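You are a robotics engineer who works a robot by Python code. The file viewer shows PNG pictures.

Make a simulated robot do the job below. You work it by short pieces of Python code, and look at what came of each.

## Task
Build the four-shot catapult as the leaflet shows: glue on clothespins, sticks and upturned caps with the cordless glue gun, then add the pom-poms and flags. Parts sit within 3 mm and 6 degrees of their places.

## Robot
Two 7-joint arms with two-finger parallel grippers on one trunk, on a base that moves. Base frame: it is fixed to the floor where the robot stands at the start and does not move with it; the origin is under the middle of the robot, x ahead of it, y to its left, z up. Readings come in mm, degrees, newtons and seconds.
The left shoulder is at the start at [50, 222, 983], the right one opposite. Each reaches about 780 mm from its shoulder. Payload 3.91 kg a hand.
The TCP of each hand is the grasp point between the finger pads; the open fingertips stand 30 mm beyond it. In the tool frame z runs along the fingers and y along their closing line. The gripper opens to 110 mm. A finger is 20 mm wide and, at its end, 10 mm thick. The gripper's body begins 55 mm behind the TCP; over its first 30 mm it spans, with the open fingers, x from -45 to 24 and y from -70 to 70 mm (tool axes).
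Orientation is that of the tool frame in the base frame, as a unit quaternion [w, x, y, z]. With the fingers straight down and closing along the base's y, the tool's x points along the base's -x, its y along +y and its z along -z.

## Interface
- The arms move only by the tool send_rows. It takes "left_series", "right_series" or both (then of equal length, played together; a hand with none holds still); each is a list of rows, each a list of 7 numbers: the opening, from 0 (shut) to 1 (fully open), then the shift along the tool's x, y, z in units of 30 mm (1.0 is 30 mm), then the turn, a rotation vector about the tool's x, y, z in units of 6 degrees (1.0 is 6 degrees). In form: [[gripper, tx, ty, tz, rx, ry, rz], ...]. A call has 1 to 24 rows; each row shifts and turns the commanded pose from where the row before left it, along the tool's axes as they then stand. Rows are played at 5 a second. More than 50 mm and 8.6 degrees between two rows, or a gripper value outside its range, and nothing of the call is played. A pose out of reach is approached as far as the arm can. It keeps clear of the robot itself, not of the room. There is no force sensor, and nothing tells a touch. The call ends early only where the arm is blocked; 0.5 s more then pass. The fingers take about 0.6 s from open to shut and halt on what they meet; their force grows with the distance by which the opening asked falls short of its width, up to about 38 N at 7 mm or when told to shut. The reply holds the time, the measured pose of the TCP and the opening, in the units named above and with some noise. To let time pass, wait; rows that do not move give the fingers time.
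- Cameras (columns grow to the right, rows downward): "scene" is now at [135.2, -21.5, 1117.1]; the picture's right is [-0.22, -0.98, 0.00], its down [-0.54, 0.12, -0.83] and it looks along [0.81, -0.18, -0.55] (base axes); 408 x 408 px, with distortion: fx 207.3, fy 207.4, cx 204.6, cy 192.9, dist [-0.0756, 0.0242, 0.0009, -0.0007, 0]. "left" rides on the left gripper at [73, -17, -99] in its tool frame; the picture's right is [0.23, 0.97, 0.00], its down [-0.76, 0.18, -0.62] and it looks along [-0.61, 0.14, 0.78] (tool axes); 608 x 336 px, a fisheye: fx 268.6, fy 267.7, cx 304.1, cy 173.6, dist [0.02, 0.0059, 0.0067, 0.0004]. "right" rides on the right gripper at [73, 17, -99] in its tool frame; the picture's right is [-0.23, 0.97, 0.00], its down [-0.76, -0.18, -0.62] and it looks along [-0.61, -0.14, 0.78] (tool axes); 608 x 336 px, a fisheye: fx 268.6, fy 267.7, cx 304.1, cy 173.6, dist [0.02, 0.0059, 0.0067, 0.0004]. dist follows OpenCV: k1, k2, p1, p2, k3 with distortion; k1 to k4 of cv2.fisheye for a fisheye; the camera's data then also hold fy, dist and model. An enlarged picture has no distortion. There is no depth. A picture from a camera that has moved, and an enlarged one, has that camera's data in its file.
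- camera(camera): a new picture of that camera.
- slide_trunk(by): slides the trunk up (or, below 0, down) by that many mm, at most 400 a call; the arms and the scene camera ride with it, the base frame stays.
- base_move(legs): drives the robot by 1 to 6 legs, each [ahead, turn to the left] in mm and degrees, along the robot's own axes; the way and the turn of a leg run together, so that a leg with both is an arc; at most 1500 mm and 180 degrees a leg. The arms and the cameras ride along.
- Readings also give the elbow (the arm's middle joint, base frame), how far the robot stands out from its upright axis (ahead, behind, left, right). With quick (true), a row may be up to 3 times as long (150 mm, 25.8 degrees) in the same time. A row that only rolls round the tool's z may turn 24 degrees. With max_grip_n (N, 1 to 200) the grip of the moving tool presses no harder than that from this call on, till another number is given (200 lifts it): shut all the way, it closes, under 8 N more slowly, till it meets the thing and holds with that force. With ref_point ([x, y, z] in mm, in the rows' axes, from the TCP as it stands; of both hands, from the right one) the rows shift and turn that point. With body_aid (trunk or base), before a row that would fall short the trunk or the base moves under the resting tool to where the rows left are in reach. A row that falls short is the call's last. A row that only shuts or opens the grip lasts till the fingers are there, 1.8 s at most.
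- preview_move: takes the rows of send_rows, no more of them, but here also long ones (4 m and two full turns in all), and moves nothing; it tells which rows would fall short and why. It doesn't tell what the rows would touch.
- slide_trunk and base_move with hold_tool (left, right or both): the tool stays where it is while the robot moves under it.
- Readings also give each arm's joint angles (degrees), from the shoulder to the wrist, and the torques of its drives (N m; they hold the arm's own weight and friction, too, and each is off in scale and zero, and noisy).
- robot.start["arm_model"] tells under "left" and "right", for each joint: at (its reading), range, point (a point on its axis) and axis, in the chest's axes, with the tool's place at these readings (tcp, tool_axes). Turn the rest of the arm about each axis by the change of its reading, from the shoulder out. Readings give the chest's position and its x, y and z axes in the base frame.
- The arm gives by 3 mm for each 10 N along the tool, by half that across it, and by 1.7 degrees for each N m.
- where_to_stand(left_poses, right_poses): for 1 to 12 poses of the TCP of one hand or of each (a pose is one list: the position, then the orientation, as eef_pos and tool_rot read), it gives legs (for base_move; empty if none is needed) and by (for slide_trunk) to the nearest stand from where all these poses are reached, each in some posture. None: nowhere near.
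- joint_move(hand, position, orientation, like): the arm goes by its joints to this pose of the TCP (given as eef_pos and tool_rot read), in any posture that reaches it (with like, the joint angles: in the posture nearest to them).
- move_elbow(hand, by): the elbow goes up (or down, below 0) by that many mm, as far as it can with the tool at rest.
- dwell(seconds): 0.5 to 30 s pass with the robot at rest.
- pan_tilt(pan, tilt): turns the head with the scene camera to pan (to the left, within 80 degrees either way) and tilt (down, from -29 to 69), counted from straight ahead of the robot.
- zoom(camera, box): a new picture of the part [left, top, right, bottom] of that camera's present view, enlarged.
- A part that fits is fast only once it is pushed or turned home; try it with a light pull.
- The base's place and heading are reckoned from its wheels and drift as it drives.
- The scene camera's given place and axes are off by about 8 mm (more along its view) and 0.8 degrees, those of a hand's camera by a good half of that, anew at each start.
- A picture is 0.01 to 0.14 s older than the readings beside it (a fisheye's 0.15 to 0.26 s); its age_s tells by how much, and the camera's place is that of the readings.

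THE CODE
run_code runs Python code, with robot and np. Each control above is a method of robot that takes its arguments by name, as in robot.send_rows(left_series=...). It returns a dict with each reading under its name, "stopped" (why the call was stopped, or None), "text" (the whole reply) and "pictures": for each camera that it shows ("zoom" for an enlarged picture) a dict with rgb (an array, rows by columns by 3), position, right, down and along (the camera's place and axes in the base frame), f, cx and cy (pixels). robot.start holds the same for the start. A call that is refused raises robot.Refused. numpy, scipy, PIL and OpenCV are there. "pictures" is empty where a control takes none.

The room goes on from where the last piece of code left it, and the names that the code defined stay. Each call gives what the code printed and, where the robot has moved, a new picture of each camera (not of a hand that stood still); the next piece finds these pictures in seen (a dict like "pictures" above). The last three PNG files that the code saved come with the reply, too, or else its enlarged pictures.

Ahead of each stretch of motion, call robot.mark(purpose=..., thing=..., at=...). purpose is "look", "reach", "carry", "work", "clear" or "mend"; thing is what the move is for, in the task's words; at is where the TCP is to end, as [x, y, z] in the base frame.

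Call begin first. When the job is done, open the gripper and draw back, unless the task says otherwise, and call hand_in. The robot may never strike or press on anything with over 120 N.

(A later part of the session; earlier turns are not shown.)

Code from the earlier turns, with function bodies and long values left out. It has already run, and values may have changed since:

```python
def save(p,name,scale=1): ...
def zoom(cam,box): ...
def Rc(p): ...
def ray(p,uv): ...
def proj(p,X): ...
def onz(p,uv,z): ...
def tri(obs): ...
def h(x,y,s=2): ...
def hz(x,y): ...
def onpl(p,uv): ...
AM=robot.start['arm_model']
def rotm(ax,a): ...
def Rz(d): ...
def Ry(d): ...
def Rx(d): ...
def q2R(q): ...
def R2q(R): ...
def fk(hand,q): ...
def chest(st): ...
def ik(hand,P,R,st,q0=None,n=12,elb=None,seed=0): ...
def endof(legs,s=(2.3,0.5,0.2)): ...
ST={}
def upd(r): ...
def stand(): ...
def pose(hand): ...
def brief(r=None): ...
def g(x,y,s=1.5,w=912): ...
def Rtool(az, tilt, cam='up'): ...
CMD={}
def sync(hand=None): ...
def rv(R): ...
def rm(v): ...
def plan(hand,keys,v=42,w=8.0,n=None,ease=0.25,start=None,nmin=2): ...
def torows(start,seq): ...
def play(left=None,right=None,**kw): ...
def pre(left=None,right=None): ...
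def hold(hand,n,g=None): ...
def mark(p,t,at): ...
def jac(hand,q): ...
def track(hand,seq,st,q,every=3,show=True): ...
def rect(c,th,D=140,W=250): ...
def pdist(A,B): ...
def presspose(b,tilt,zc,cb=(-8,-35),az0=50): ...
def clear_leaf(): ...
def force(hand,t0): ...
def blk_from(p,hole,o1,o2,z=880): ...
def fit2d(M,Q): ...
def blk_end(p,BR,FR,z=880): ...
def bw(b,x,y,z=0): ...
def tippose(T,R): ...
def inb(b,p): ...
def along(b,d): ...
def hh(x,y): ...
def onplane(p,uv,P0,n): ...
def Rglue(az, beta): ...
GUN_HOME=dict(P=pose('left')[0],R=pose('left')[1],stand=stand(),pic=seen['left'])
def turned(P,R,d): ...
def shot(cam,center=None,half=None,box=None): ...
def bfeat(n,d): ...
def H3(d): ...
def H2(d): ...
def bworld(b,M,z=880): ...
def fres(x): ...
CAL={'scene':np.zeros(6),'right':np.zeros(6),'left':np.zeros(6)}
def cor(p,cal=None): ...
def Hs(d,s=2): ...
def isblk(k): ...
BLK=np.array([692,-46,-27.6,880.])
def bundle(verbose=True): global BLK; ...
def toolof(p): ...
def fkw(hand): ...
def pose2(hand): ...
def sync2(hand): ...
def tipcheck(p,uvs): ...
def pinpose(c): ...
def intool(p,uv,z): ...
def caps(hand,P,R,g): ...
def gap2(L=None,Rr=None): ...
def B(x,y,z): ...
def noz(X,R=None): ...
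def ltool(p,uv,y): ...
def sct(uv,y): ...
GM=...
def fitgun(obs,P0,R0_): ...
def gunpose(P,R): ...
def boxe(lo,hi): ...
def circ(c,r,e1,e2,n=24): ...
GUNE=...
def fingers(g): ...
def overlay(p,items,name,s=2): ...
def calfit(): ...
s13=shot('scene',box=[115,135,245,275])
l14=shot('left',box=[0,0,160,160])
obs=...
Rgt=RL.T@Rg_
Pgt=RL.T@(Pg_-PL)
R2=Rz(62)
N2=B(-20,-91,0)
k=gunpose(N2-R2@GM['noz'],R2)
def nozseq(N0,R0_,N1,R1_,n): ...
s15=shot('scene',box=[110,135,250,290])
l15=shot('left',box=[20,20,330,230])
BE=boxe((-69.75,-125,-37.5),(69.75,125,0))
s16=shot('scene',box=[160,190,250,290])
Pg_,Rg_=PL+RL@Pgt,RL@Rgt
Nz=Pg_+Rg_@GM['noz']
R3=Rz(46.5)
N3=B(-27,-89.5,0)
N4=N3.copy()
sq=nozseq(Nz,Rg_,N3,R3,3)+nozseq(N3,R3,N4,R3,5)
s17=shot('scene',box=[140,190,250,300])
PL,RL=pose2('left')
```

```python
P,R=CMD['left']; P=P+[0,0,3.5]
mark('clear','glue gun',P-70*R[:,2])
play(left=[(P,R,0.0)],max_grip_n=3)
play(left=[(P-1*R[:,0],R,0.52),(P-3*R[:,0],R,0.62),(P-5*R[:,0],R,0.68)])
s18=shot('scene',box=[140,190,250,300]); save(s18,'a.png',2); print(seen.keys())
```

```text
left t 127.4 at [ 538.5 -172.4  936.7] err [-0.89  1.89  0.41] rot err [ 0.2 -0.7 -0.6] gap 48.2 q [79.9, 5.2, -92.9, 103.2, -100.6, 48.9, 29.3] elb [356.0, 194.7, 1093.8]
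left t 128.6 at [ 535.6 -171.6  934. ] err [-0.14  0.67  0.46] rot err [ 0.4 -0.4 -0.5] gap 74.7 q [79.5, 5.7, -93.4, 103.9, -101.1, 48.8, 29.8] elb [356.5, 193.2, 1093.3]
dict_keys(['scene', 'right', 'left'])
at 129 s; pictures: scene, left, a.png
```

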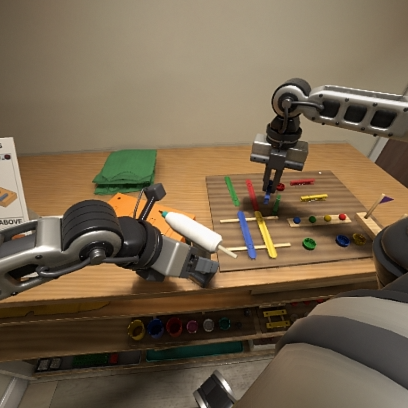

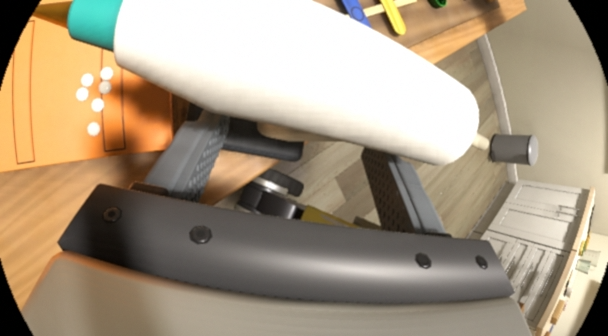

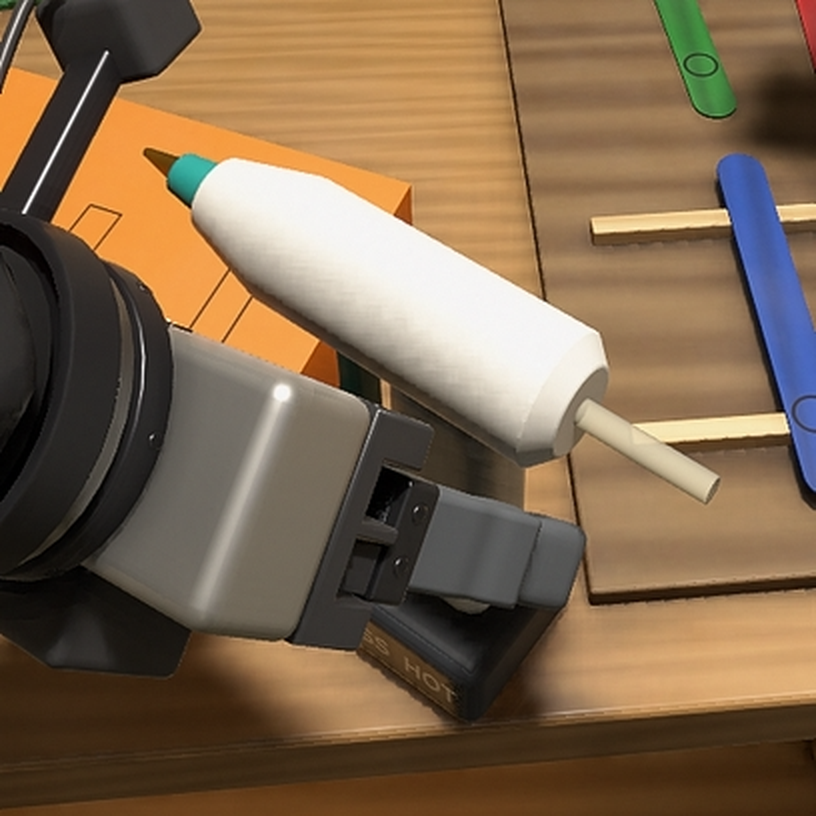

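```python
q=cor(s18); pts=onz(q,[h(144,151),h(583,413),h(713,489)],977.3); print(pts,np.linalg.norm(pts[0]-pts[1]),np.linalg.norm(pts[0]-pts[2]))
d=pts[0]-pts[2]; azg=np.degrees(np.arctan2(d[1],d[0])); Rg_=Rz(azg); Pg_=pts[1]-Rg_@GM['root']; print(azg,Pg_,inb(BLK,pts[0]))
overlay(s18,[(GUNE,Pg_,Rg_,(255,255,0))],'a.png',2)
RL2=Rtool(azg-90,65,'up'); PL2=Pg_+Rg_@np.array([-10,8,54.])
P,R=CMD['left']
sq=plan('left',[(P-32*R[:,2],R,0.72),(PL2-52*RL2[:,2],RL2,0.62),(PL2,RL2,0.55)],v=22,w=6); pre(left=sq)
for s in sq: 
    tips=np.array([[x,y*(s[2]*55+k),z] for x in(-10,10) for y in(-1,1) for k in (0,10) for z in (30,0)])@s[1].T+s[0]; t=(tips-Pg_)@Rg_
    body=np.array([[x,y,z] for x in(-24,24) for y in(-70,70) for z in(-55,-100)]+[[-65,0,-60],[-65,0,-100]])@s[1].T+s[0]
    print('tip w min %.0f u %.0f..%.0f'%(t[:,1].min(),t[:,2].min(),t[:,2].max()),'n',np.sort(t[:,0])[[0,7,8,15]].round(),'body z',body[:,2].min().round())
```

```text
[[ 619.21 -115.27  977.3 ]
 [ 522.83 -223.13  977.3 ]
 [ 500.25 -248.92  977.3 ]] 144.64393803362634 178.92139023210768
48.32823024730456 [ 551.42 -191.01  842.3 ] [-29.83 -91.29]
left 11 rows: every row is in reach
tip w min 3 u 54..120 n [-49. -28.  32.  53.] body z 947.0
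tip w min 14 u 69..135 n [-44. -23.  39.  60.] body z 962.0
tip w min 18 u 72..135 n [-46. -26.  38.  58.] body z 962.0
tip w min 20 u 72..128 n [-48. -30.  35.  53.] body z 950.0
tip w min 22 u 68..118 n [-51. -35.  32.  48.] body z 934.0
tip w min 24 u 63..106 n [-53. -39.  29.  43.] body z 916.0
tip w min 24 u 58..94 n [-54. -42.  26.  37.] body z 898.0
tip w min 23 u 52..83 n [-54. -44.  23.  33.] body z 883.0
tip w min 5 u 43..74 n [-53. -43.  21.  31.] body z 873.0
tip w min -15 u 35..66 n [-51. -41.  20.  30.] body z 866.0
tip w min -23 u 32..63 n [-50. -40.  20.  30.] body z 863.0
at 129 s; pictures: scene, a.png
```

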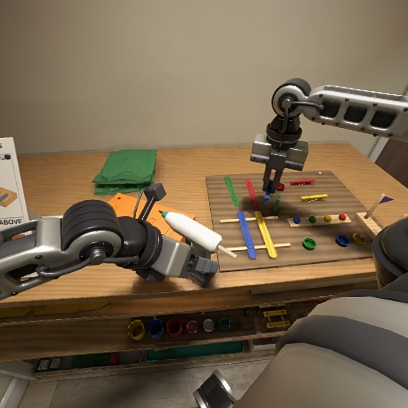

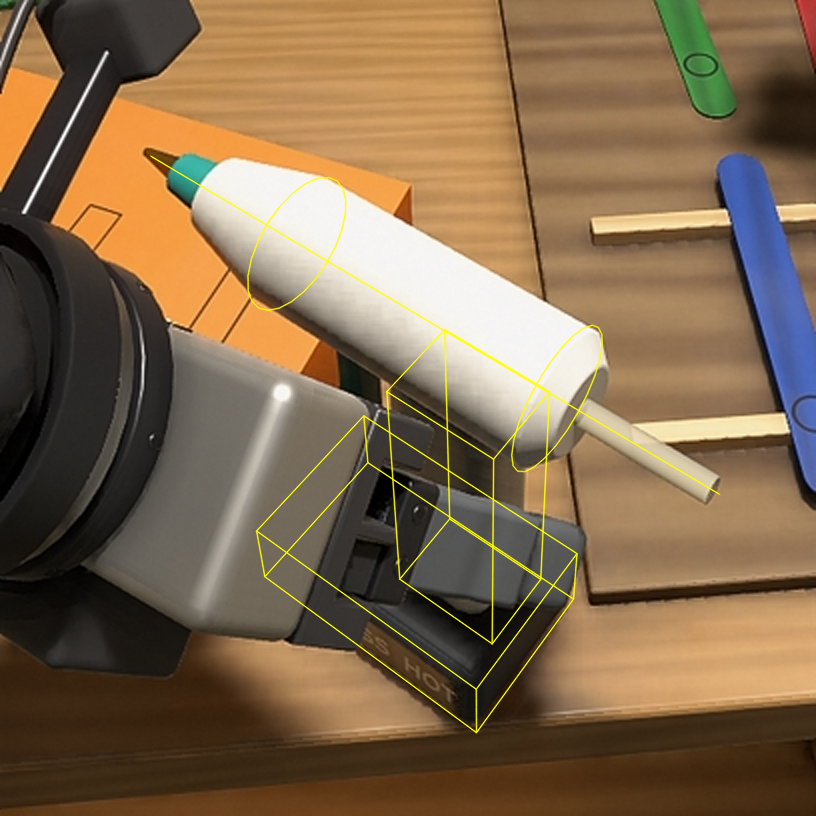

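```python
mark('mend','glue gun',PL2)
play(left=sq)
l19=shot('left',box=[100,0,480,240]); save(l19,'a.png',1.5)
PL,RL=pose2('left'); print((PL-Pg_)@Rg_)
```

```text
left t 131.3 at [ 540.3 -192.3  896.5] err [1.51 0.86 0.2 ] rot err [ 0.4 -0.5 -0.4] gap 61.2 q [43.2, 10.4, -85.4, 111.5, -163.7, 41.0, 30.5] elb [264.2, 168.7, 936.0]
[-8.73  8.81 54.53]
at 131 s; pictures: scene, left, a.png
```

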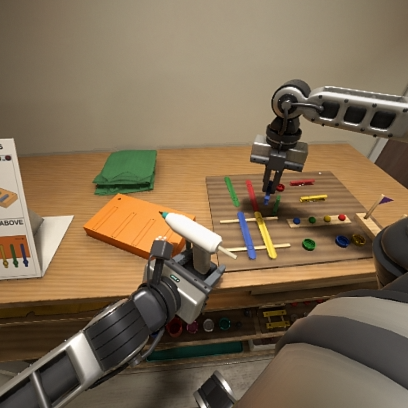

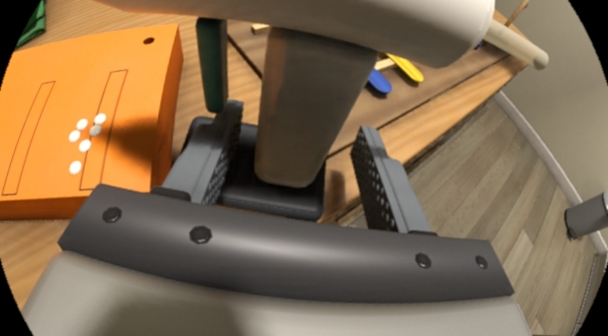

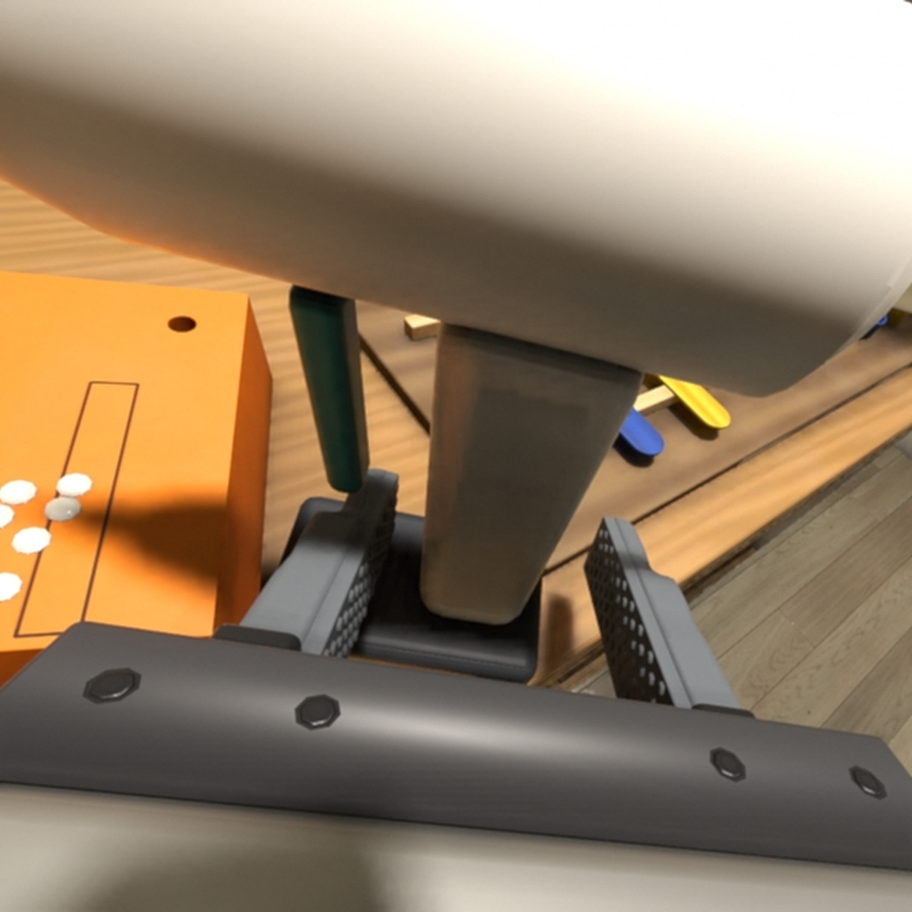

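```python
play(left=hold('left',1,0.0),max_grip_n=200)
PL,RL=pose2('left'); Rgt=RL.T@Rg_; Pgt=RL.T@(Pg_-PL); Pgt[1]=-10.0+0*Pgt[1] if False else Pgt[1]; print(Rgt,Pgt)
D3=20; R3g=Rtool(0,90-D3,'up'); P3g=np.array([-29,0,58.])   # tool in the gun frame, rear grip
def Rside(A,p): return Rz(A)@Ry(p)@Rx(-90)
def left_for(N,Rgun): Pgn=np.array(N,float)-Rgun@GM['noz']; return Pgn+Rgun@P3g,Rgun@R3g,Pgn
def right_for(Pgn,Rgun,A,g,push,tilt=14,zc=2,uc=82):
    R=Rz(A)@Ry(tilt)@Rtool(0,0,'up'); C=Pgn+Rgun@np.array([27-push,-5,uc])
    return C-R@np.array([-10,-(g/2+6.5),zc]),R
def gunpts(Pgn,Rgun):
    C=[((-36,0,135),(50,0,135),19),((50,0,135),(78,0,135),12),((78,0,135),(96,0,135),4),((-79,0,135),(-40,0,135),4),((-16,0,30),(-16,0,110),12),((-3,0,30),(-3,0,110),12)]+[((-18,y,13),(39,y,13),14) for y in(-12,12)]
    return np.vstack([np.linspace(a,b,9) for a,b,r in C])@Rgun.T+Pgn,np.repeat([c[2] for c in C],9)
def handpts(hand,P,R,gap):
    s=1 if hand=='right' else -1; w=gap/2+6
    C=[((x,y*w,25),(x,y*w,10),6) for x in(-4,4) for y in(-1,1)]+[((x,y*(w+2),5),(x,y*(w+2),-50),8) for x in(-3,3) for y in(-1,1)]+[((0,-48,-78),(0,48,-78),30),((-45,0,-80),(-45,0,-95),22),((0,0,-110),(0,0,-200),46),((82,19*s,-111),(40,0,-150),20)]
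    return np.vstack([np.linspace(a,b,9) for a,b,r in C])@R.T+P,np.repeat([c[2] for c in C],9)
def dist(a,b): return (np.linalg.norm(a[0][:,None]-b[0][None],axis=2)-a[1][:,None]-b[1][None]).min()
for A,p in ((-35,45),(-35,52)):
    Rgn=Rside(A,p); print('A,p',A,p)
    PLq,RLq,Pgn=left_for([0,0,0],Rgn); gp=gunpts(Pgn,Rgn); print(' battery low',(gp[0][-18:,2]-14).min().round(1))
    for g_ in (10,18,30):
        PR,RR=right_for(Pgn,Rgn,A,g_,8,zc=8); hr=handpts('right',PR,RR,g_); hl=handpts('left',PLq,RLq,24)
        print(' gap',g_,'hands',dist(hr,hl).round(1),'bodies',dist((hr[0][72:],hr[1][72:]),hl).round(1),'gun',dist(hr,gp).round(1),'tip rel nozzle',Rz(-A)@(PR+30*RR[:,2]))
q=np.array([70,10,-85,100,-110,45,60.]); Rgn=Rside(-35,50)
seq=[left_for(B(*x),Rgn)[:2] for x in [(-10,-90,8),(-10,90,8),(-100,90,30),(-100,-90,30),(-120,0,130)]]
sq=plan('left',seq[1:],start=(*seq[0],0)); track('left',[sq[0]]*3+sq,stand(),q,3)
```

```text
left t 131.9 at [ 540.2 -192.1  896.3] err [1.41 1.06 0.  ] rot err [ 0.3 -0.5 -0.5] gap 31.5 q [43.1, 10.5, -85.4, 111.6, -163.8, 40.9, 30.6] elb [264.2, 168.7, 936.0]
[[-0.01 -0.42  0.91]
 [-1.    0.01 -0.01]
 [-0.   -0.91 -0.42]] [-45.47  -8.35  31.01]
A,p -35 45
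 battery low 19.9
 gap 10 hands -3.1 bodies -3.1 gun 8.7 tip rel nozzle [-48.65 -64.5   36.34]
 gap 18 hands -1.8 bodies -1.8 gun 8.6 tip rel nozzle [-48.65 -68.5   36.34]
 gap 30 hands 0.7 bodies 0.7 gun 2.5 tip rel nozzle [-48.65 -74.5   36.34]
A,p -35 52
 battery low 25.9
 gap 10 hands -14.6 bodies -14.6 gun 7.5 tip rel nozzle [-40.93 -64.5   42.35]
 gap 18 hands -13.0 bodies -13.0 gun 7.4 tip rel nozzle [-40.93 -68.5   42.35]
 gap 30 hands -9.8 bodies -9.8 gun 2.6 tip rel nozzle [-40.93 -74.5   42.35]
[ 538.22 -127.51  985.92] [  71   14  -77  110 -101   60  107] 0.0 [ 322.57  223.97 1058.6 ]
[585.58 -68.02 985.92] [ 72  17 -74  98 -90  61  90] 0.0 [ 314.17  235.66 1065.96]
[607.56  11.43 985.92] [ 72  22 -71  89 -81  66  74] 0.0 [ 295.09  254.1  1070.55]
[ 535.9    61.28 1007.06] [ 71  38 -67 104 -76  68  74] 0.0 [ 223.57  298.29 1079.34]
[ 474.29  -14.06 1007.92] [ 72  40 -71 124 -85  61  94] 0.0 [ 215.95  301.5  1080.44]
[ 445.73  -98.   1008.15] [  74   29  -76  132 -100   60  117] 0.0 [ 268.93  275.17 1078.68]
[ 457.16  -46.81 1073.52] [ 81  35 -67 128 -81  65 107] 0.0 [ 244.29  296.45 1116.8 ]
[ 468.79   -8.87 1107.92] [ 84  38 -63 122 -72  69  99] 0.0 [ 229.85  304.41 1133.01]
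at 132 s; pictures: scene, left
```

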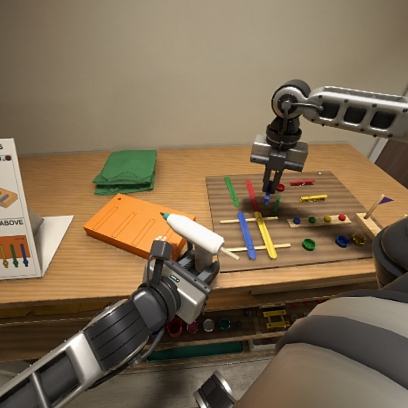

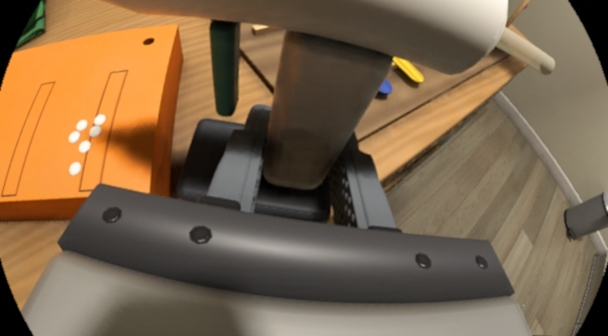

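```python
def handboxes(hand,gap):
    s=1 if hand=='right' else -1; g_=gap/2; Bx=[]
    for y in (1,-1):
        Bx+=[((-10,*sorted((y*g_,y*(g_+11)))[:1],10),(10,max(y*g_,y*(g_+11)),30)),((-10,min(y*g_,y*(g_+16)),-55),(10,max(y*g_,y*(g_+16)),10))]
    Bx+=[((-24,-70,-102),(24,70,-55)),((-47,-22,-112),(-24,22,-60)),((-44,-44,-230),(44,44,-102)),((62,17*s-16,-128),(100,17*s+16,-92)),((40,17*s-10,-150),(80,17*s+10,-112))]
    return Bx
GUNB=[((-32,-25,0),(49,25,26)),((-26,-12,26),(7,12,116)),((-43,-17,118),(55,17,152)),((55,-11,124),(80,11,146)),((80,-4,131),(99,4,139)),((-79,-4,131),(-43,4,139))]
PARTB={'pin':[((-48,-5,15),(36,5,33))],'stick':[((-95,-9,28),(55,9,31))],'cap':[((-15,-15,18),(15,15,33))],None:[]}
def samp(Bx,st=6):
    out=[]
    for lo,hi in Bx:
        g_=np.stack(np.meshgrid(*[np.linspace(l,u,int((u-l)/st)+2) for l,u in zip(lo,hi)],indexing='ij'),-1).reshape(-1,3)
        out.append(g_[((np.abs(g_-lo)<1e-6)|(np.abs(g_-hi)<1e-6)).sum(1)>=2])
    return np.vstack(out)
def sdf(X,Bx):
    lo=np.array([b[0] for b in Bx],float); hi=np.array([b[1] for b in Bx],float); d=np.abs(X[:,None]-(lo+hi)/2)-(hi-lo)/2
    return (np.linalg.norm(np.maximum(d,0),axis=2)+np.minimum(d.max(2),0)).min()
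def bdist(A_,PA,RA,B_,PB,RB): return min(sdf((samp(A_)@RA.T+PA-PB)@RB,B_),sdf((samp(B_)@RB.T+PB-PA)@RA,A_))
def right_for(Pgn,Rgun,A,g,push,tilt=14,zc=2,uc=81,psi=0):
    R=Rz(A)@Ry(tilt)@Rtool(psi,0,'up'); C=Pgn+Rgun@np.array([27-push,-5,uc])
    return C-R@np.array([-10,-(g/2+7.5),zc]),R
for p,tilt,zc,psi in [(45,14,0,0),(45,20,-4,0),(40,14,0,0),(40,20,-4,0),(40,10,0,0),(38,14,-4,0),(42,14,-2,15),(42,14,-2,-15)]:
    Rgn=Rside(0,p); PLq,RLq,Pgn=left_for([0,0,0],Rgn); s=f'p{p} tilt{tilt} zc{zc} psi{psi} batt {(samp(GUNB[:1])@Rgn.T+Pgn)[:,2].min():.0f} |'
    for part,g_ in (('pin',10),('stick',18),('cap',30)):
        PR,RR=right_for(Pgn,Rgn,0,g_,8,tilt,zc,psi=psi); hb=handboxes('right',g_); hl=handboxes('left',24)
        s+=f' {part}: body {bdist(hb[4:],PR,RR,hl,PLq,RLq):.0f} fing {bdist(hb[:4],PR,RR,hl,PLq,RLq):.0f} gun {bdist(hb,PR,RR,GUNB,Pgn,Rgn):.0f} part {min(bdist(PARTB[part],PR,RR,GUNB,Pgn,Rgn),bdist(PARTB[part],PR,RR,hl,PLq,RLq)):.0f} low {(samp(PARTB[part])@RR.T+PR)[:,2].min():.0f} |'
    print(s)
```

```text
p45 tilt14 zc0 psi0 batt 18 | pin: body 9 fing 5 gun 7 part 5 low 17 | stick: body 9 fing 5 gun 7 part 12 low 14 | cap: body 9 fing 9 gun 2 part 17 low 22 |
p45 tilt20 zc-4 psi0 batt 18 | pin: body 12 fing 7 gun 8 part 5 low 10 | stick: body 12 fing 7 gun 8 part 14 low 5 | cap: body 12 fing 11 gun 1 part 17 low 17 |
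p40 tilt14 zc0 psi0 batt 13 | pin: body 15 fing 7 gun 8 part 3 low 12 | stick: body 15 fing 7 gun 8 part 10 low 9 | cap: body 15 fing 11 gun 2 part 15 low 17 |
p40 tilt20 zc-4 psi0 batt 13 | pin: body 17 fing 9 gun 9 part 3 low 5 | stick: body 17 fing 9 gun 9 part 11 low 0 | cap: body 17 fing 13 gun 1 part 16 low 12 |
p40 tilt10 zc0 psi0 batt 13 | pin: body 10 fing 5 gun 7 part 5 low 15 | stick: body 10 fing 5 gun 7 part 12 low 13 | cap: body 10 fing 9 gun 2 part 17 low 18 |
p38 tilt14 zc-4 psi0 batt 11 | pin: body 13 fing 8 gun 8 part 5 low 6 | stick: body 13 fing 8 gun 8 part 13 low 4 | cap: body 13 fing 12 gun 1 part 17 low 11 |
p42 tilt14 zc-2 psi15 batt 15 | pin: body 10 fing 12 gun 5 part -0 low 11 | stick: body 10 fing 13 gun 5 part 13 low 8 | cap: body 11 fing 18 gun 3 part 17 low 15 |
p42 tilt14 zc-2 psi-15 batt 15 | pin: body 7 fing -0 gun -1 part 8 low 13 | stick: body 7 fing -0 gun -3 part 14 low 11 | cap: body 7 fing 0 gun -4 part 11 low 18 |
at 132 s; pictures: none, as the robot has not moved
```

```python
GUNB=[((-32,-25,0),(49,25,26)),((-26,-12,26),(7,12,116)),((-43,-13.5,121.5),(50,13.5,148.5)),((-43,-19,130),(50,19,140)),((-43,-5,116),(50,5,154)),((50,-10,125),(78,10,145)),((78,-3,132),(99,3,138)),((-79,-4,131),(-43,4,139))]
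def Rside(A,p,roll=90): return Rz(A)@Ry(p)@Rx(-roll)
P3g=np.array([-30,0,56.])
for p,roll,tilt,zc in [(35,105,10,4),(35,115,10,4),(32,115,8,6),(32,120,5,8),(35,115,14,6),(30,120,10,8),(35,125,10,8)]:
    Rgn=Rside(0,p,roll); PLq,RLq,Pgn=left_for([0,0,0],Rgn); hl=handboxes('left',24)
    s=f'p{p} roll{roll} tilt{tilt} zc{zc} batt {(samp(GUNB[:1])@Rgn.T+Pgn)[:,2].min():.0f} barrel {(samp(GUNB[2:6])@Rgn.T+Pgn)[:,2].min():.0f} lh {(samp(hl)@RLq.T+PLq)[:,2].min():.0f}|'
    for part,g_ in (('pin',10),('stick',18),('cap',30)):
        PR,RR=right_for(Pgn,Rgn,0,g_,8,tilt,zc); hb=handboxes('right',g_)
        s+=f' {part}: body {bdist(hb[4:],PR,RR,hl,PLq,RLq):.0f} fing {bdist(hb[:4],PR,RR,hl,PLq,RLq):.0f} gun {bdist(hb,PR,RR,GUNB,Pgn,Rgn):.0f} part {min(bdist(PARTB[part],PR,RR,GUNB,Pgn,Rgn),bdist(PARTB[part],PR,RR,hl,PLq,RLq)):.0f} low {(samp(PARTB[part])@RR.T+PR)[:,2].min():.0f} |'
    print(s)
Rgn=Rside(-35,35,115)
seq=[left_for(B(*x),Rgn)[:2] for x in [(-10,-90,8),(-10,90,8),(-100,90,30),(-100,-90,30),(-120,0,130)]]
sq=plan('left',seq[1:],start=(*seq[0],0)); track('left',[sq[0]]*3+sq,stand(),q,3)
```

```text
p35 roll105 tilt10 zc4 batt 32 barrel 2 lh 52| pin: body 12 fing 6 gun 4 part 2 low 25 | stick: body 12 fing 7 gun 3 part 15 low 23 | cap: body 12 fing 9 gun -6 part 13 low 28 |
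p35 roll115 tilt10 zc4 batt 48 barrel 1 lh 60| pin: body 8 fing 5 gun -3 part 2 low 32 | stick: body 8 fing 6 gun -4 part 14 low 30 | cap: body 8 fing 8 gun -9 part 13 low 35 |
p32 roll115 tilt8 zc6 batt 46 barrel -0 lh 51| pin: body 11 fing 5 gun -1 part 1 low 32 | stick: body 11 fing 6 gun -1 part 12 low 32 | cap: body 11 fing 9 gun -9 part 12 low 35 |
p32 roll120 tilt5 zc8 batt 54 barrel -0 lh 52| pin: body 9 fing 3 gun -5 part 0 low 40 | stick: body 9 fing 4 gun -6 part 11 low 40 | cap: body 9 fing 6 gun -12 part 12 low 42 |
p35 roll115 tilt14 zc6 batt 48 barrel 1 lh 60| pin: body 14 fing 7 gun -0 part 1 low 31 | stick: body 14 fing 8 gun -0 part 11 low 28 | cap: body 14 fing 11 gun -9 part 12 low 36 |
p30 roll120 tilt10 zc8 batt 53 barrel -1 lh 46| pin: body 15 fing 7 gun -2 part -1 low 35 | stick: body 15 fing 9 gun -4 part 9 low 33 | cap: body 15 fing 9 gun -10 part 11 low 38 |
p35 roll125 tilt10 zc8 batt 63 barrel 1 lh 60| pin: body 9 fing 4 gun -8 part -1 low 42 | stick: body 9 fing 5 gun -8 part 9 low 41 | cap: body 9 fing 5 gun -12 part 12 low 46 |
[ 537.84 -120.65  989.21] [  51   21  -68  119 -117   46  122] 0.0 [258.4  226.31 977.33]
[585.2  -61.17 989.21] [ 55  24 -65 107 -98  44 103] 0.0 [258.37 241.92 996.92]
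[607.18  18.28 989.21] [ 56  28 -59  96 -81  50  84] 0.0 [ 243.88  257.46 1006.81]
[ 535.53   68.14 1010.35] [ 52  44 -53 109 -73  52  82] 0.0 [ 169.12  292.24 1019.8 ]
[ 473.91   -7.21 1011.21] [ 50  48 -59 130 -90  43 103] 0.0 [ 146.79  296.51 1021.29]
[ 445.36  -91.14 1011.43] [  47   36  -63  140 -118   48  128] 0.0 [188.09 266.31 984.05]
[ 456.79  -39.95 1076.8 ] [ 56  42 -52 137 -95  52 122] 0.0 [ 184.18  292.9  1028.42]
[ 468.41   -2.01 1111.21] [ 60  44 -47 131 -82  55 115] 0.0 [ 178.16  303.43 1050.47]
at 132 s; pictures: none, as the robot has not moved
```

```python
import itertools
res=[]
for p,tilt,zc,ug in itertools.product((45,52),(22,30,38),(-4,-10,-16),(48,)):
    P3g=np.array([-30,0,float(ug)]); Rgn=Rside(0,p,90); PLq,RLq,Pgn=left_for([0,0,0],Rgn); hl=handboxes('left',24); v=[]
    for part,g_ in (('pin',10),('stick',18),('cap',30)):
        PR,RR=right_for(Pgn,Rgn,0,g_,8,tilt,zc,uc=82); hb=handboxes('right',g_)
        v.append([bdist(hb[4:],PR,RR,hl,PLq,RLq),bdist(hb[:4],PR,RR,hl,PLq,RLq),bdist(hb,PR,RR,GUNB,Pgn,Rgn),min(bdist(PARTB[part],PR,RR,GUNB,Pgn,Rgn),bdist(PARTB[part],PR,RR,hl,PLq,RLq)),(samp(PARTB[part])@RR.T+PR)[:,2].min()])
    v=np.round(v).astype(int); print(p,tilt,zc,'body',v[:,0].min(),'fing',v[:,1].min(),'gun',v[:,2],'part',v[:,3],'low',v[:,4])
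```

```text
45 22 -4 body 14 fing 9 gun [8 8 2] part [ 8 16 17] low [ 9  3 16]
45 22 -10 body 9 fing 9 gun [8 8 2] part [14 21 18] low [ 3 -2 11]
45 22 -16 body 3 fing 9 gun [8 8 2] part [20 27 18] low [-3 -8  5]
45 30 -4 body 22 fing 12 gun [10 10  2] part [ 6 10 14] low [ 5 -3 16]
45 30 -10 body 16 fing 12 gun [10 10  2] part [12 16 18] low [ 0 -8 10]
45 30 -16 body 10 fing 12 gun [10 10  2] part [15 22 18] low [ -5 -13   5]
45 38 -4 body 28 fing 15 gun [11 11  2] part [ 4  4 11] low [ 3 -7 16]
45 38 -10 body 22 fing 15 gun [11 11  2] part [10 10 15] low [ -2 -12  11]
45 38 -16 body 16 fing 15 gun [11 11  2] part [11 16 18] low [ -7 -17   6]
52 22 -4 body 7 fing 6 gun [7 7 2] part [10 19 18] low [15  9 22]
52 22 -10 body 2 fing 6 gun [7 7 2] part [16 24 18] low [ 9  4 17]
52 22 -16 body -3 fing 6 gun [7 7 2] part [22 30 18] low [ 3 -2 11]
52 30 -4 body 15 fing 9 gun [9 9 2] part [ 8 15 16] low [11  3 22]
52 30 -10 body 9 fing 9 gun [9 9 2] part [14 21 18] low [ 6 -2 16]
52 30 -16 body 4 fing 9 gun [9 9 2] part [19 26 18] low [ 1 -7 11]
52 38 -4 body 22 fing 13 gun [10 10  2] part [ 5  9 14] low [ 9 -1 22]
52 38 -10 body 17 fing 13 gun [10 10  2] part [11 15 18] low [ 4 -6 17]
52 38 -16 body 11 fing 13 gun [10 10  2] part [14 21 18] low [ -1 -11  12]
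at 132 s; pictures: none, as the robot has not moved
```

```python
ps=shot('scene'); pl=shot('left'); pr_=shot('right')
save(ps,'s.png',2); save(pl,'l.png',2); save(pr_,'r.png',2)
print(GM, GUNB, PARTB, CAL, Rgt,Pgt,R3g,P3g, GUN_HOME)
```

```text
Traceback (most recent call last):
  File "code102", line 2, in <module>
    ps=shot('scene'); pl=shot('left'); pr_=shot('right')
  File "code69", line 6, in shot
    u=proj(base,center); H_,W_=base['rgb'].shape[:2]
  File "code5", line 21, in proj
    X=np.array(X,float).reshape(-1,3)
ValueError: cannot reshape array of size 1 into shape (3)
at 132 s; pictures: none, as the robot has not moved
```

```python
def full(cam):
    p=dict(robot.camera(camera=cam)['pictures'][cam]); p['cam']=cam; return p
ps=full('scene'); pl=full('left'); pr_=full('right')
save(ps,'s.png',2); save(pl,'l.png',2); save(pr_,'r.png',2)
print(GM, GUNB, PARTB, CAL, Rgt,Pgt,R3g,P3g, GUN_HOME)
```

```text
{'noz': (99, 0, 135), 'root': (-43, 0, 135), 'end': (-79, 0, 135), 'rtL': (-28.5, 23.5, 24), 'rbL': (-28.5, 23.5, 1.5), 'fbL': (49.5, 23.5, 1.5), 'ftL': (49.5, 23.5, 24), 'rbR': (-28.5, -23.5, 1.5), 'rtR': (-28.5, -23.5, 24), 'fbR': (49.5, -23.5, 1.5), 'ftR': (49.5, -23.5, 24), 'trig': (23, 0, 73)} [((-32, -25, 0), (49, 25, 26)), ((-26, -12, 26), (7, 12, 116)), ((-43, -13.5, 121.5), (50, 13.5, 148.5)), ((-43, -19, 130), (50, 19, 140)), ((-43, -5, 116), (50, 5, 154)), ((50, -10, 125), (78, 10, 145)), ((78, -3, 132), (99, 3, 138)), ((-79, -4, 131), (-43, 4, 139))] {'pin': [((-48, -5, 15), (36, 5, 33))], 'stick': [((-95, -9, 28), (55, 9, 31))], 'cap': [((-15, -15, 18), (15, 15, 33))], None: []} {'scene': array([ 7.11, -4.31,  2.08, -5.79,  0.27,  1.98]), 'right': array([-2.83, -2.21, -4.32, -1.66,  8.27, -9.83]), 'left': array([-0.11,  1.54,  3.18, -7.11,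 14.56,  5.17])} [[-0.01 -0.42  0.91]
 [-1.    0.01 -0.01]
 [-0.   -0.91 -0.42]] [-45.47  -8.35  31.01] [[ 0.34 -0.    0.94]
 [-0.   -1.    0.  ]
 [ 0.94 -0.   -0.34]] [-30.   0.  48.] {'P': array([ 777.9, -673.9,  946.6]), 'R': array([[-0.01, -1.  , -0.03],
       [-0.31,  0.03, -0.95],
       [ 0.95,  0.  , -0.31]]), 'stand': (188.5, -185.3, -75.9, 1151.5), 'pic': {'position': array([ 796.7, -602. , 1045. ]), 'right': array([-0.97, -0.05,  0.22]), 'down': array([-0.16,  0.83, -0.53]), 'along': array([-0.16, -0.55, -0.82]), 'f': 268.6, 'cx': 304.1, 'cy': 173.6, 'fy': 267.7, 'dist': array([0.02, 0.01, 0.01, 0.  ]), 'model': 'fisheye', 'age_s': 0.202, 'rgb': array([[[0, 0, 0],
        [2, 2, 1],
        [1, 1, 2],
        ...,
        [0, 0, 0],
        [1, 2, 1],
        [0, 2, 0]],

       [[0, 0, 0],
        [0, 0, 0],
        [0, 0, 1],
        ...,
        [0, 1, 1],
        [0, 0, 0],
        [0, 0, 0]],

       [[0, 0, 0],
        [0, 0, 0],
        [0, 0, 0],
        ...,
        [0, 1, 1],
        [0, 0, 0],
        [0, 0, 0]],

       ...,

       [[1, 1, 1],
        [0, 1, 0],
        [0, 0, 0],
        ...,
        [0, 0, 0],
        [0, 1, 1],
        [0, 0, 0]],

       [[0, 0, 0],
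        [0, 0, 0],
        [0, 0, 0],
        ...,
        [1, 1, 1],
        [1, 1, 1],
        [0, 0, 0]],

       [[0, 0, 0],
        [0, 0, 0],
        [0, 0, 0],
        ...,
        [1, 0, 0],
        [1, 0, 0],
        [1, 1, 0]]], shape=(336, 608, 3), dtype=uint8)}}
at 132 s; pictures: s.png, l.png, r.png
```

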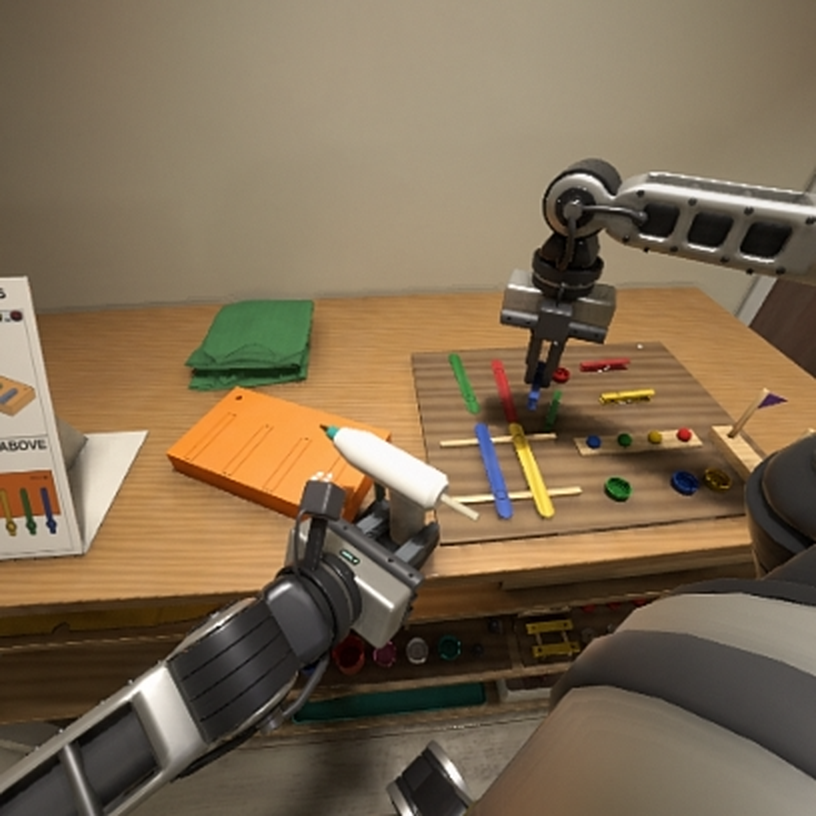

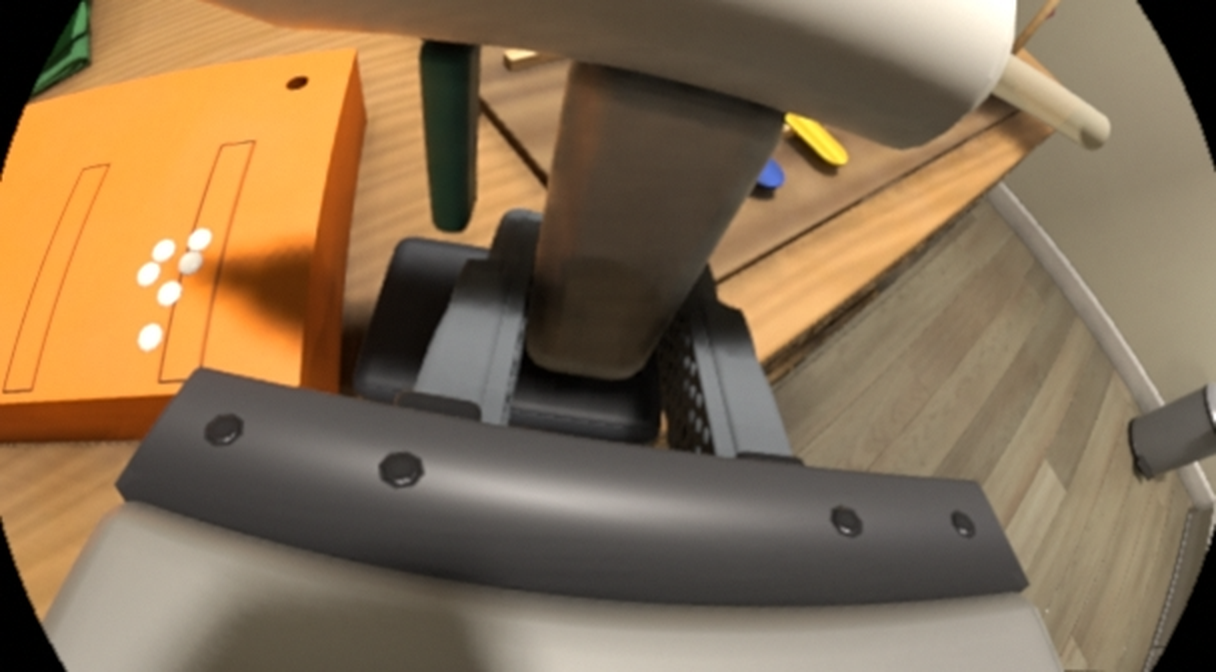

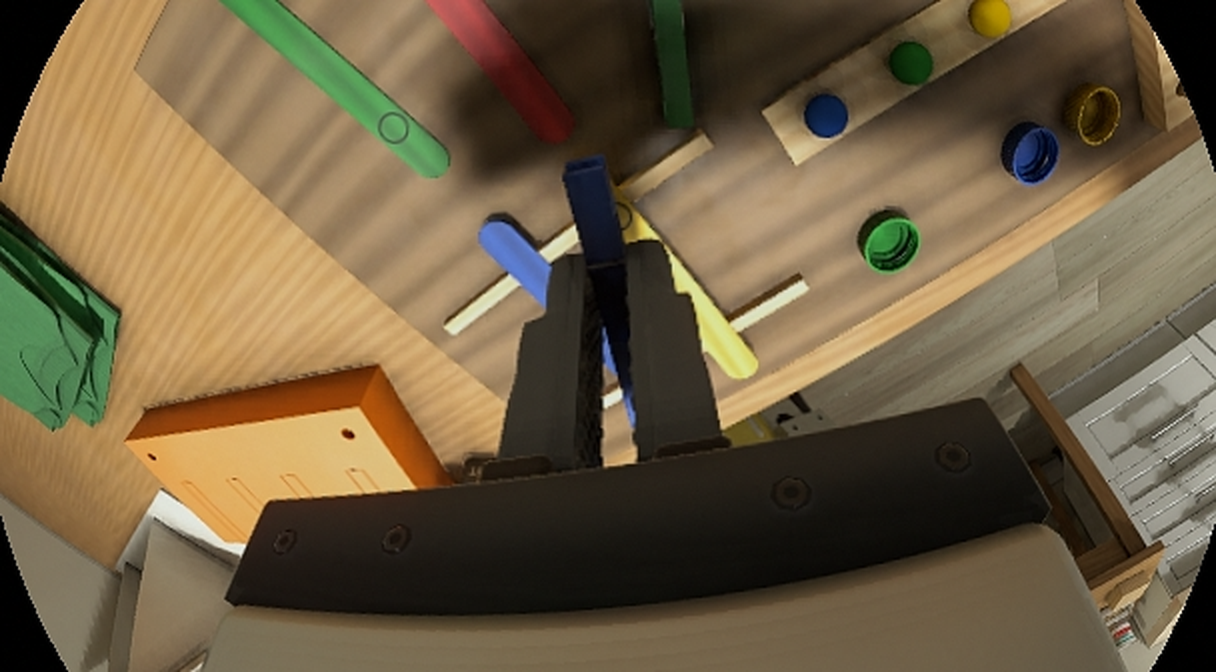

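```python
for n in ['upd','brief','stand','pose','play']: pass
st=stand(); print(st); qL=np.array(ST['left_joint angles']); print(qL, np.array(AM['left']['range']).tolist())
for az in (10,20,30):
    Pg1=B(-12,-15,0); Rg1=Rz(az)
    k=[gunpose(Pg_+[0,0,30],Rg_),gunpose(Pg_+[15,15,58],Rg_),gunpose(Pg1+[-12,-12,22],Rg1),gunpose(Pg1+[0,0,3],Rg1)]
    s=plan('left',k,v=32,w=5)
    print('az',az); q,wst=track('left',s,st,qL,every=100); 
    P2,R2=k[-1]; P3,R3=Pg1+Rg1@P3g,Rg1@R3g
    Rm=Rg1@Rtool(-45,65,'up')
    k2=[(P2-65*R2[:,2],R2,.6),(Pg1+Rg1@np.array([-95,62,70]),Rm,.6),(P3-62*R3[:,2],R3,.5),(P3,R3,.5)]
    s2=plan('left',k2,start=(P2,R2,0.6))
    q,wst=track('left',s2,st,q,every=4); print(wst)
pre(left=s)
```

```text
(193.2, -185.0, 32.5, 1150.1)
[  43.1   10.5  -85.4  111.6 -163.8   40.9   30.6] [[-66.0, 170.0], [-23.0, 147.0], [-147.0, 147.0], [2.0, 144.0], [-164.0, 164.0], [-115.0, 115.0], [-172.0, 172.0]]
az 10
[659.62 -47.98 937.1 ] [ 64   3 -68  54 -60  69 -80] 0.0 [ 346.19  172.91 1026.28]
[627.67   8.04 961.9 ] [ 63  21 -68  78 -62  57 -66] 0.0 [ 284.41  241.49 1025.39]
[565.44 -10.61 949.88] [  53   36  -74  118 -132   33   15] 0.0 [ 204.53  273.59 1003.72]
[573.81 -60.86 949.43] [  29   11  -67  126 -164   71   43] 130.6 [220.55 142.36 894.68]
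[640.21 -60.62 927.87] [  98  -12 -128  102 -164   76  128] 4.9 [ 398.9   119.14 1179.05]
158.85017283935292
az 20
[658.48 -49.85 937.1 ] [ 61   9 -68  68 -65  56 -68] 0.0 [ 323.16  194.15 1012.8 ]
[613.47   1.63 961.9 ] [ 60  27 -70  92 -72  44 -50] 0.0 [ 256.32  258.61 1021.  ]
[559.28 -29.31 949.88] [  40   28  -65  124 -154   48   26] 0.0 [200.06 232.06 948.2 ]
[573.12 -77.19 949.43] [  52    8  -89  124 -164   89   74] 138.7 [304.12 172.97 968.69]
[641.56 -65.67 927.87] [  94  -16 -124   96 -159   85  126] 0.0 [ 405.82   99.02 1159.57]
138.66801726263546
az 30
[657.68 -51.89 937.1 ] [ 59  13 -70  78 -75  44 -54] 0.0 [ 305.61  208.58 1005.71]
[602.64  -6.76 961.9 ] [ 61  31 -75 103 -91  32 -26] 0.0 [ 240.62  270.66 1027.01]
[556.48 -48.84 949.88] [  30   19  -62  126 -164   62   32] 35.2 [202.64 178.26 906.68]
[575.76 -92.58 949.43] [  90  -12 -116  111 -162   98  120] 0.0 [ 401.04  116.42 1139.98]
[643.77 -70.41 927.87] [  91  -21 -122   89 -152   92  125] 0.0 [ 411.01   72.77 1145.31]
133.68024693979012
left 10 rows: every row is in reach
at 132 s; pictures: scene
```

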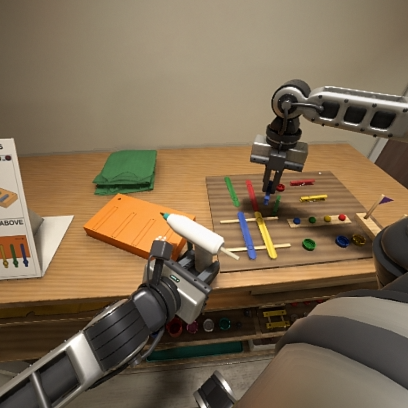

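```python
np.set_printoptions(precision=1,suppress=True,linewidth=160)
for az in (0,10,20):
    Pg1=B(-12,-15,0); Rg1=Rz(az); P3,R3=Pg1+Rg1@P3g,Rg1@R3g
    print('L3 az',az)
    for o in ik('left',P3,R3,st,n=16): print('  ',np.round(o[0]),o[2],o[3])
for nm,N in (('blue',B(-20,-90,30)),('red ring',B(-100,90,50)),('red',B(0,90,30))):
    P,R,Pgn=left_for(N,Rside(-35,45,90)); print(nm,P,R[:,2])
    for o in ik('left',P,R,st,n=16): print('  ',np.round(o[0]),o[2],o[3])
```

```text
L3 az 0
   [  72.    8. -104.  105.   -5.  -66.  -87.] [ 340.8  199.8 1053.3] [461.2 -55.5 992.8]
   [  41.    8.  -75.  105.  -13.  -61. -121.] [273.5 154.6 930. ] [461.2 -55.5 992.8]
   [ 13.  -9. -48. 105. 163.  52.  19.] [212.4  21.2 868. ] [461.1 -56.  992.5]
L3 az 10
   [  81.   -2. -113.  102.    3.  -79.  -72.] [ 377.1  163.1 1096.5] [464.4 -91.7 992.7]
   [  34.    0.  -71.  102.  -24.  -70. -122.] [272.4 106.6 908.2] [464.4 -91.7 992.8]
   [ 17.  -9. -56. 102. 149.  61.  39.] [230.9  30.7 874.9] [464.3 -91.5 992.7]
   [ 101.  -14. -130.  102. -163.   75.  132.] [ 400.8  106.9 1192.6] [464.4 -91.5 992.9]
L3 az 20
   [  79.   -8. -112.   96.    7.  -89.  -71.] [ 389.   132.1 1088.1] [ 473.8 -126.8  992.7]
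   [  28.   -8.  -67.   96.  -36.  -75. -122.] [270.8  54.3 896.4] [ 473.8 -126.8  992.8]
   [ 12. -17. -54.  96. 134.  63.  44.] [230.9 -19.5 879.2] [ 473.7 -126.6  992.7]
   [  89.  -13. -120.   96. -163.   87.  121.] [ 402.   112.8 1137.3] [ 473.8 -126.6  992.9]
blue [ 503.9 -137.5 1001.1] [ 0.3 -0.7 -0.7]
   [ 125.    6. -126.  121.   51.   -0.  -10.] [ 319.2  174.8 1312.8] [ 437.6  -12.  1127.4]
   [  72.   18.  -79.  121. -106.   55.  115.] [ 309.9  239.6 1065.9] [ 437.7  -11.8 1127.2]
   [ 125.    6. -126.  121. -155.    0. -164.] [ 319.2  174.5 1313.1] [ 437.8  -11.9 1127.3]
   [ 56.  13. -64. 121.  67. -71. -72.] [300.4 203.5 993.2] [ 437.7  -12.  1127.4]
red ring [ 514.4   59.2 1021.1] [ 0.3 -0.7 -0.7]
   [ 126.   35. -136.  110.  -10.   32.   28.] [ 212.1  277.1 1285.4] [ 448.1  184.8 1147.3]
   [-58. 142.  50. 110. -20.  33.  37.] [ 206.8  288.2 1267.1] [ 448.1  184.8 1147.3]
   [ 62.  40. -56. 110. -79.  70.  75.] [ 200.8  297.  1049.6] [ 448.2  184.8 1147.2]
   [  47.   28.  -34.  110.   89.  -88. -103.] [222.4 249.8 979.9] [ 448.3  184.7 1147.4]
red [ 603.5   13.7 1001.1] [ 0.3 -0.7 -0.7]
   [ 114.   19. -128.   92.  -10.   32.   33.] [ 298.8  240.3 1254.9] [ 537.2  139.3 1127.3]
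   [ 78.  26. -78.  92. -73.  56.  71.] [ 282.2  271.  1096.2] [ 537.2  139.4 1127.2]
   [ 122.   11. -140.   92. -163.  -32. -167.] [ 309.6  207.1 1291.1] [ 537.4  139.4 1127.3]
   [  56.   15.  -46.   92.   83.  -80. -107.] [291.  217.8 999.1] [ 537.4  139.3 1127.4]
at 132 s; pictures: none, as the robot has not moved
```

```python
Pg1=B(-12,-15,0); Rg1=Rz(15)
k=[gunpose(Pg_+[0,0,32],Rg_),gunpose(Pg_+[14,14,60],Rg_),gunpose(Pg1+[-12,-12,24],Rg1),gunpose(Pg1+[0,0,5],Rg1)]
s=plan('left',k,v=28,w=5)
mark('mend','glue gun',k[-1][0])
r=play(left=s)
```

```text
left t 134.8 at [658.6 -50.  940.1] err [-0.4 -1.1  1. ] rot err [ 0.  -0.3 -0.2] gap 31.5 q [66.3, 6.5, -74.2, 60.0, -54.8, 60.0, -77.0] elb [335.9, 189.5, 1032.4]
at 135 s; pictures: scene, left
```

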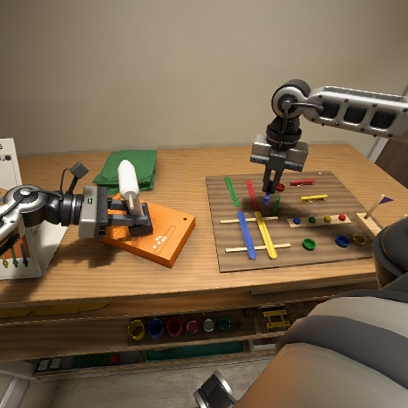

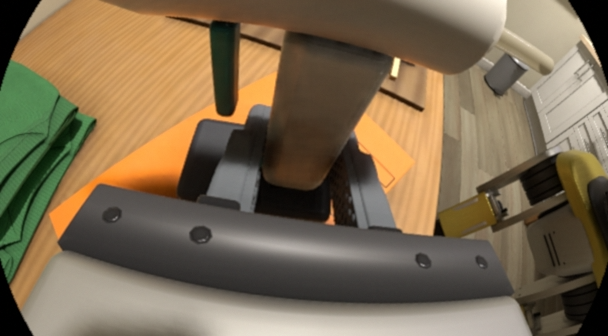

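```python
P2,R2=gunpose(Pg1+[0,0,-1.0],Rg1)
r=play(left=plan('left',[(P2,R2,0)],n=3))
Pc,Rc_=pose2('left'); print(Pc,P2)
Pg_=Pc+Rc_@Pgt; Rg_=Rc_@Rgt; print(Pg_,Rg_)
```

```text
left t 135.8 at [661.5 -50.2 935.5] err [ 2.5 -1.3  2.4] rot err [-0.  -0.3 -0.4] gap 31.5 q [65.9, 6.1, -74.2, 58.8, -54.7, 60.2, -78.0] elb [333.7, 187.3, 1033.4]
[659.6 -48.1 932.7] [659.  -48.9 933.1]
[670.6 -54.8 878.5] [[ 1.  -0.3 -0. ]
 [ 0.3  1.   0. ]
 [ 0.  -0.   1. ]]
at 136 s; pictures: scene, left
```

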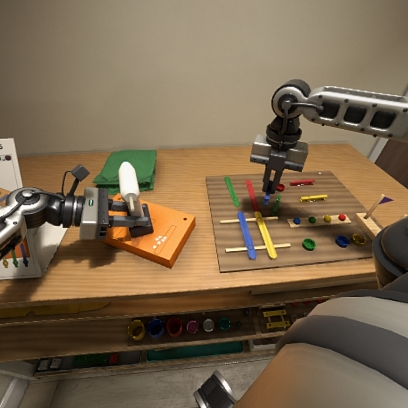

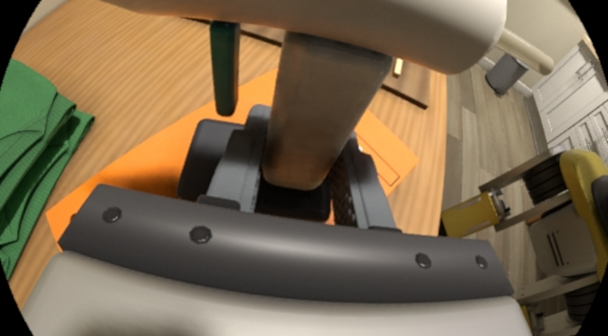

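```python
np.set_printoptions(precision=2,suppress=True,linewidth=160)
def posem(hand,n=5):
    L=[pose2(hand) for i in range(n)]; P=np.mean([l[0] for l in L],0); u,_,vt=np.linalg.svd(np.mean([l[1] for l in L],0)); return P,u@vt,np.std([l[0] for l in L],0)
Pc,Rc_,sd=posem('left'); print(Pc,sd,CMD['left'][0])
Pg_=Pc+Rc_@Pgt; Rg_=Rc_@Rgt; print(Pg_)
p=shot('scene',Pg_+[0,0,60],45); overlay(p,[(GUNE,Pg_,Rg_,(0,255,0))],'a.png',2); save(p,'b.png',2)
# joint path
Pb=CMD['left'][0]-66*CMD['left'][1][:,2]
q1,_=track('left',plan('left',[(Pb,None)]),stand(),ST['left_joint angles'],show=False)
Pg1=np.r_[Pg_[:2],879.9]; azg=np.degrees(np.arctan2(Rg_[1,0],Rg_[0,0])); Rg1=Rz(azg); print(azg)
P3,R3=Pg1+Rg1@P3g,Rg1@R3g; Ppre=P3-60*R3[:,2]
c,C=chest(stand())
for q0 in ([60,10,-90,115,-5,-80,-95],[45,10,-75,115,-15,-75,-110],[75,5,-105,115,0,-80,-80]):
    q2=ik('left',Ppre,R3,stand(),q0=np.array(q0,float))[0]; print(q1,q2)
    for t in np.linspace(0,1,9):
        P,R,_,_=fk('left',q1+(q2[0]-q1)*t); P=C@P+c; R=C@R
        print('  ',P,round(bdist(handboxes('left',60),P,R,GUNB,Pg1,Rg1),1))
```

```text
[659.59 -48.1  932.72] [0. 0. 0.] [659.01 -48.89 933.1 ]
[670.57 -54.75 878.55]
14.75476884141451
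[ 67.79  14.88 -72.19  64.36 -52.4   64.93 -76.95] (array([ 54.5 ,   1.7 , -92.37, 111.8 , -14.74, -93.41, -99.08]), np.float64(0.0006479430151353392), array([326.18, 149.98, 976.  ]), array([ 414.38, -122.31, 1013.35]))
   [643.69   9.01 960.84] 28.3
   [673.33 -35.8  979.41] -8.4
   [693.15 -68.56 999.02] -9.8
   [ 703.45  -88.75 1013.59] -22.3
   [ 704.04  -97.92 1018.59] -23.0
   [ 693.95  -98.87 1012.1 ] -22.6
   [671.67 -94.52 995.23] -12.2
   [636.01 -86.92 972.01] -10.8
   [587.03 -76.75 948.42] 33.9
[ 67.79  14.88 -72.19  64.36 -52.4   64.93 -76.95] (array([  40.05,    0.95,  -81.7 ,  111.81,  -24.64,  -88.36, -113.12]), np.float64(0.0005782486213577258), array([287.46, 120.89, 923.62]), array([ 414.39, -122.31, 1013.38]))
   [643.69   9.01 960.84] 28.3
   [670.55 -36.62 972.3 ] -5.7
   [688.58 -69.7  987.74] -7.9
   [ 697.85  -89.36 1001.32] -19.2
   [ 698.05  -97.08 1008.11] -22.7
   [ 688.3   -96.07 1005.15] -17.9
   [667.25 -90.25 992.19] -11.2
   [633.64 -83.11 971.73] -5.5
   [587.03 -76.75 948.42] 33.9
[ 67.79  14.88 -72.19  64.36 -52.4   64.93 -76.95] (array([  69.06,   -0.29, -103.06,  111.8 ,   -3.69,  -95.85,  -84.08]), np.float64(0.0007257948923963871), array([ 360.18,  160.02, 1039.22]), array([ 414.37, -122.31, 1013.32]))
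   [643.69   9.01 960.84] 28.3
   [674.88 -38.72 987.36] -7.9
   [ 695.15  -74.79 1011.65] -9.2
   [ 705.51  -98.48 1027.3 ] -22.3
   [ 706.12 -110.85 1030.19] -22.5
   [ 695.89 -113.73 1019.46] -23.0
   [ 673.05 -108.62  997.9 ] -17.9
   [636.48 -96.21 971.55] -10.6
   [587.03 -76.75 948.42] 33.9
at 136 s; pictures: a.png, b.png
```

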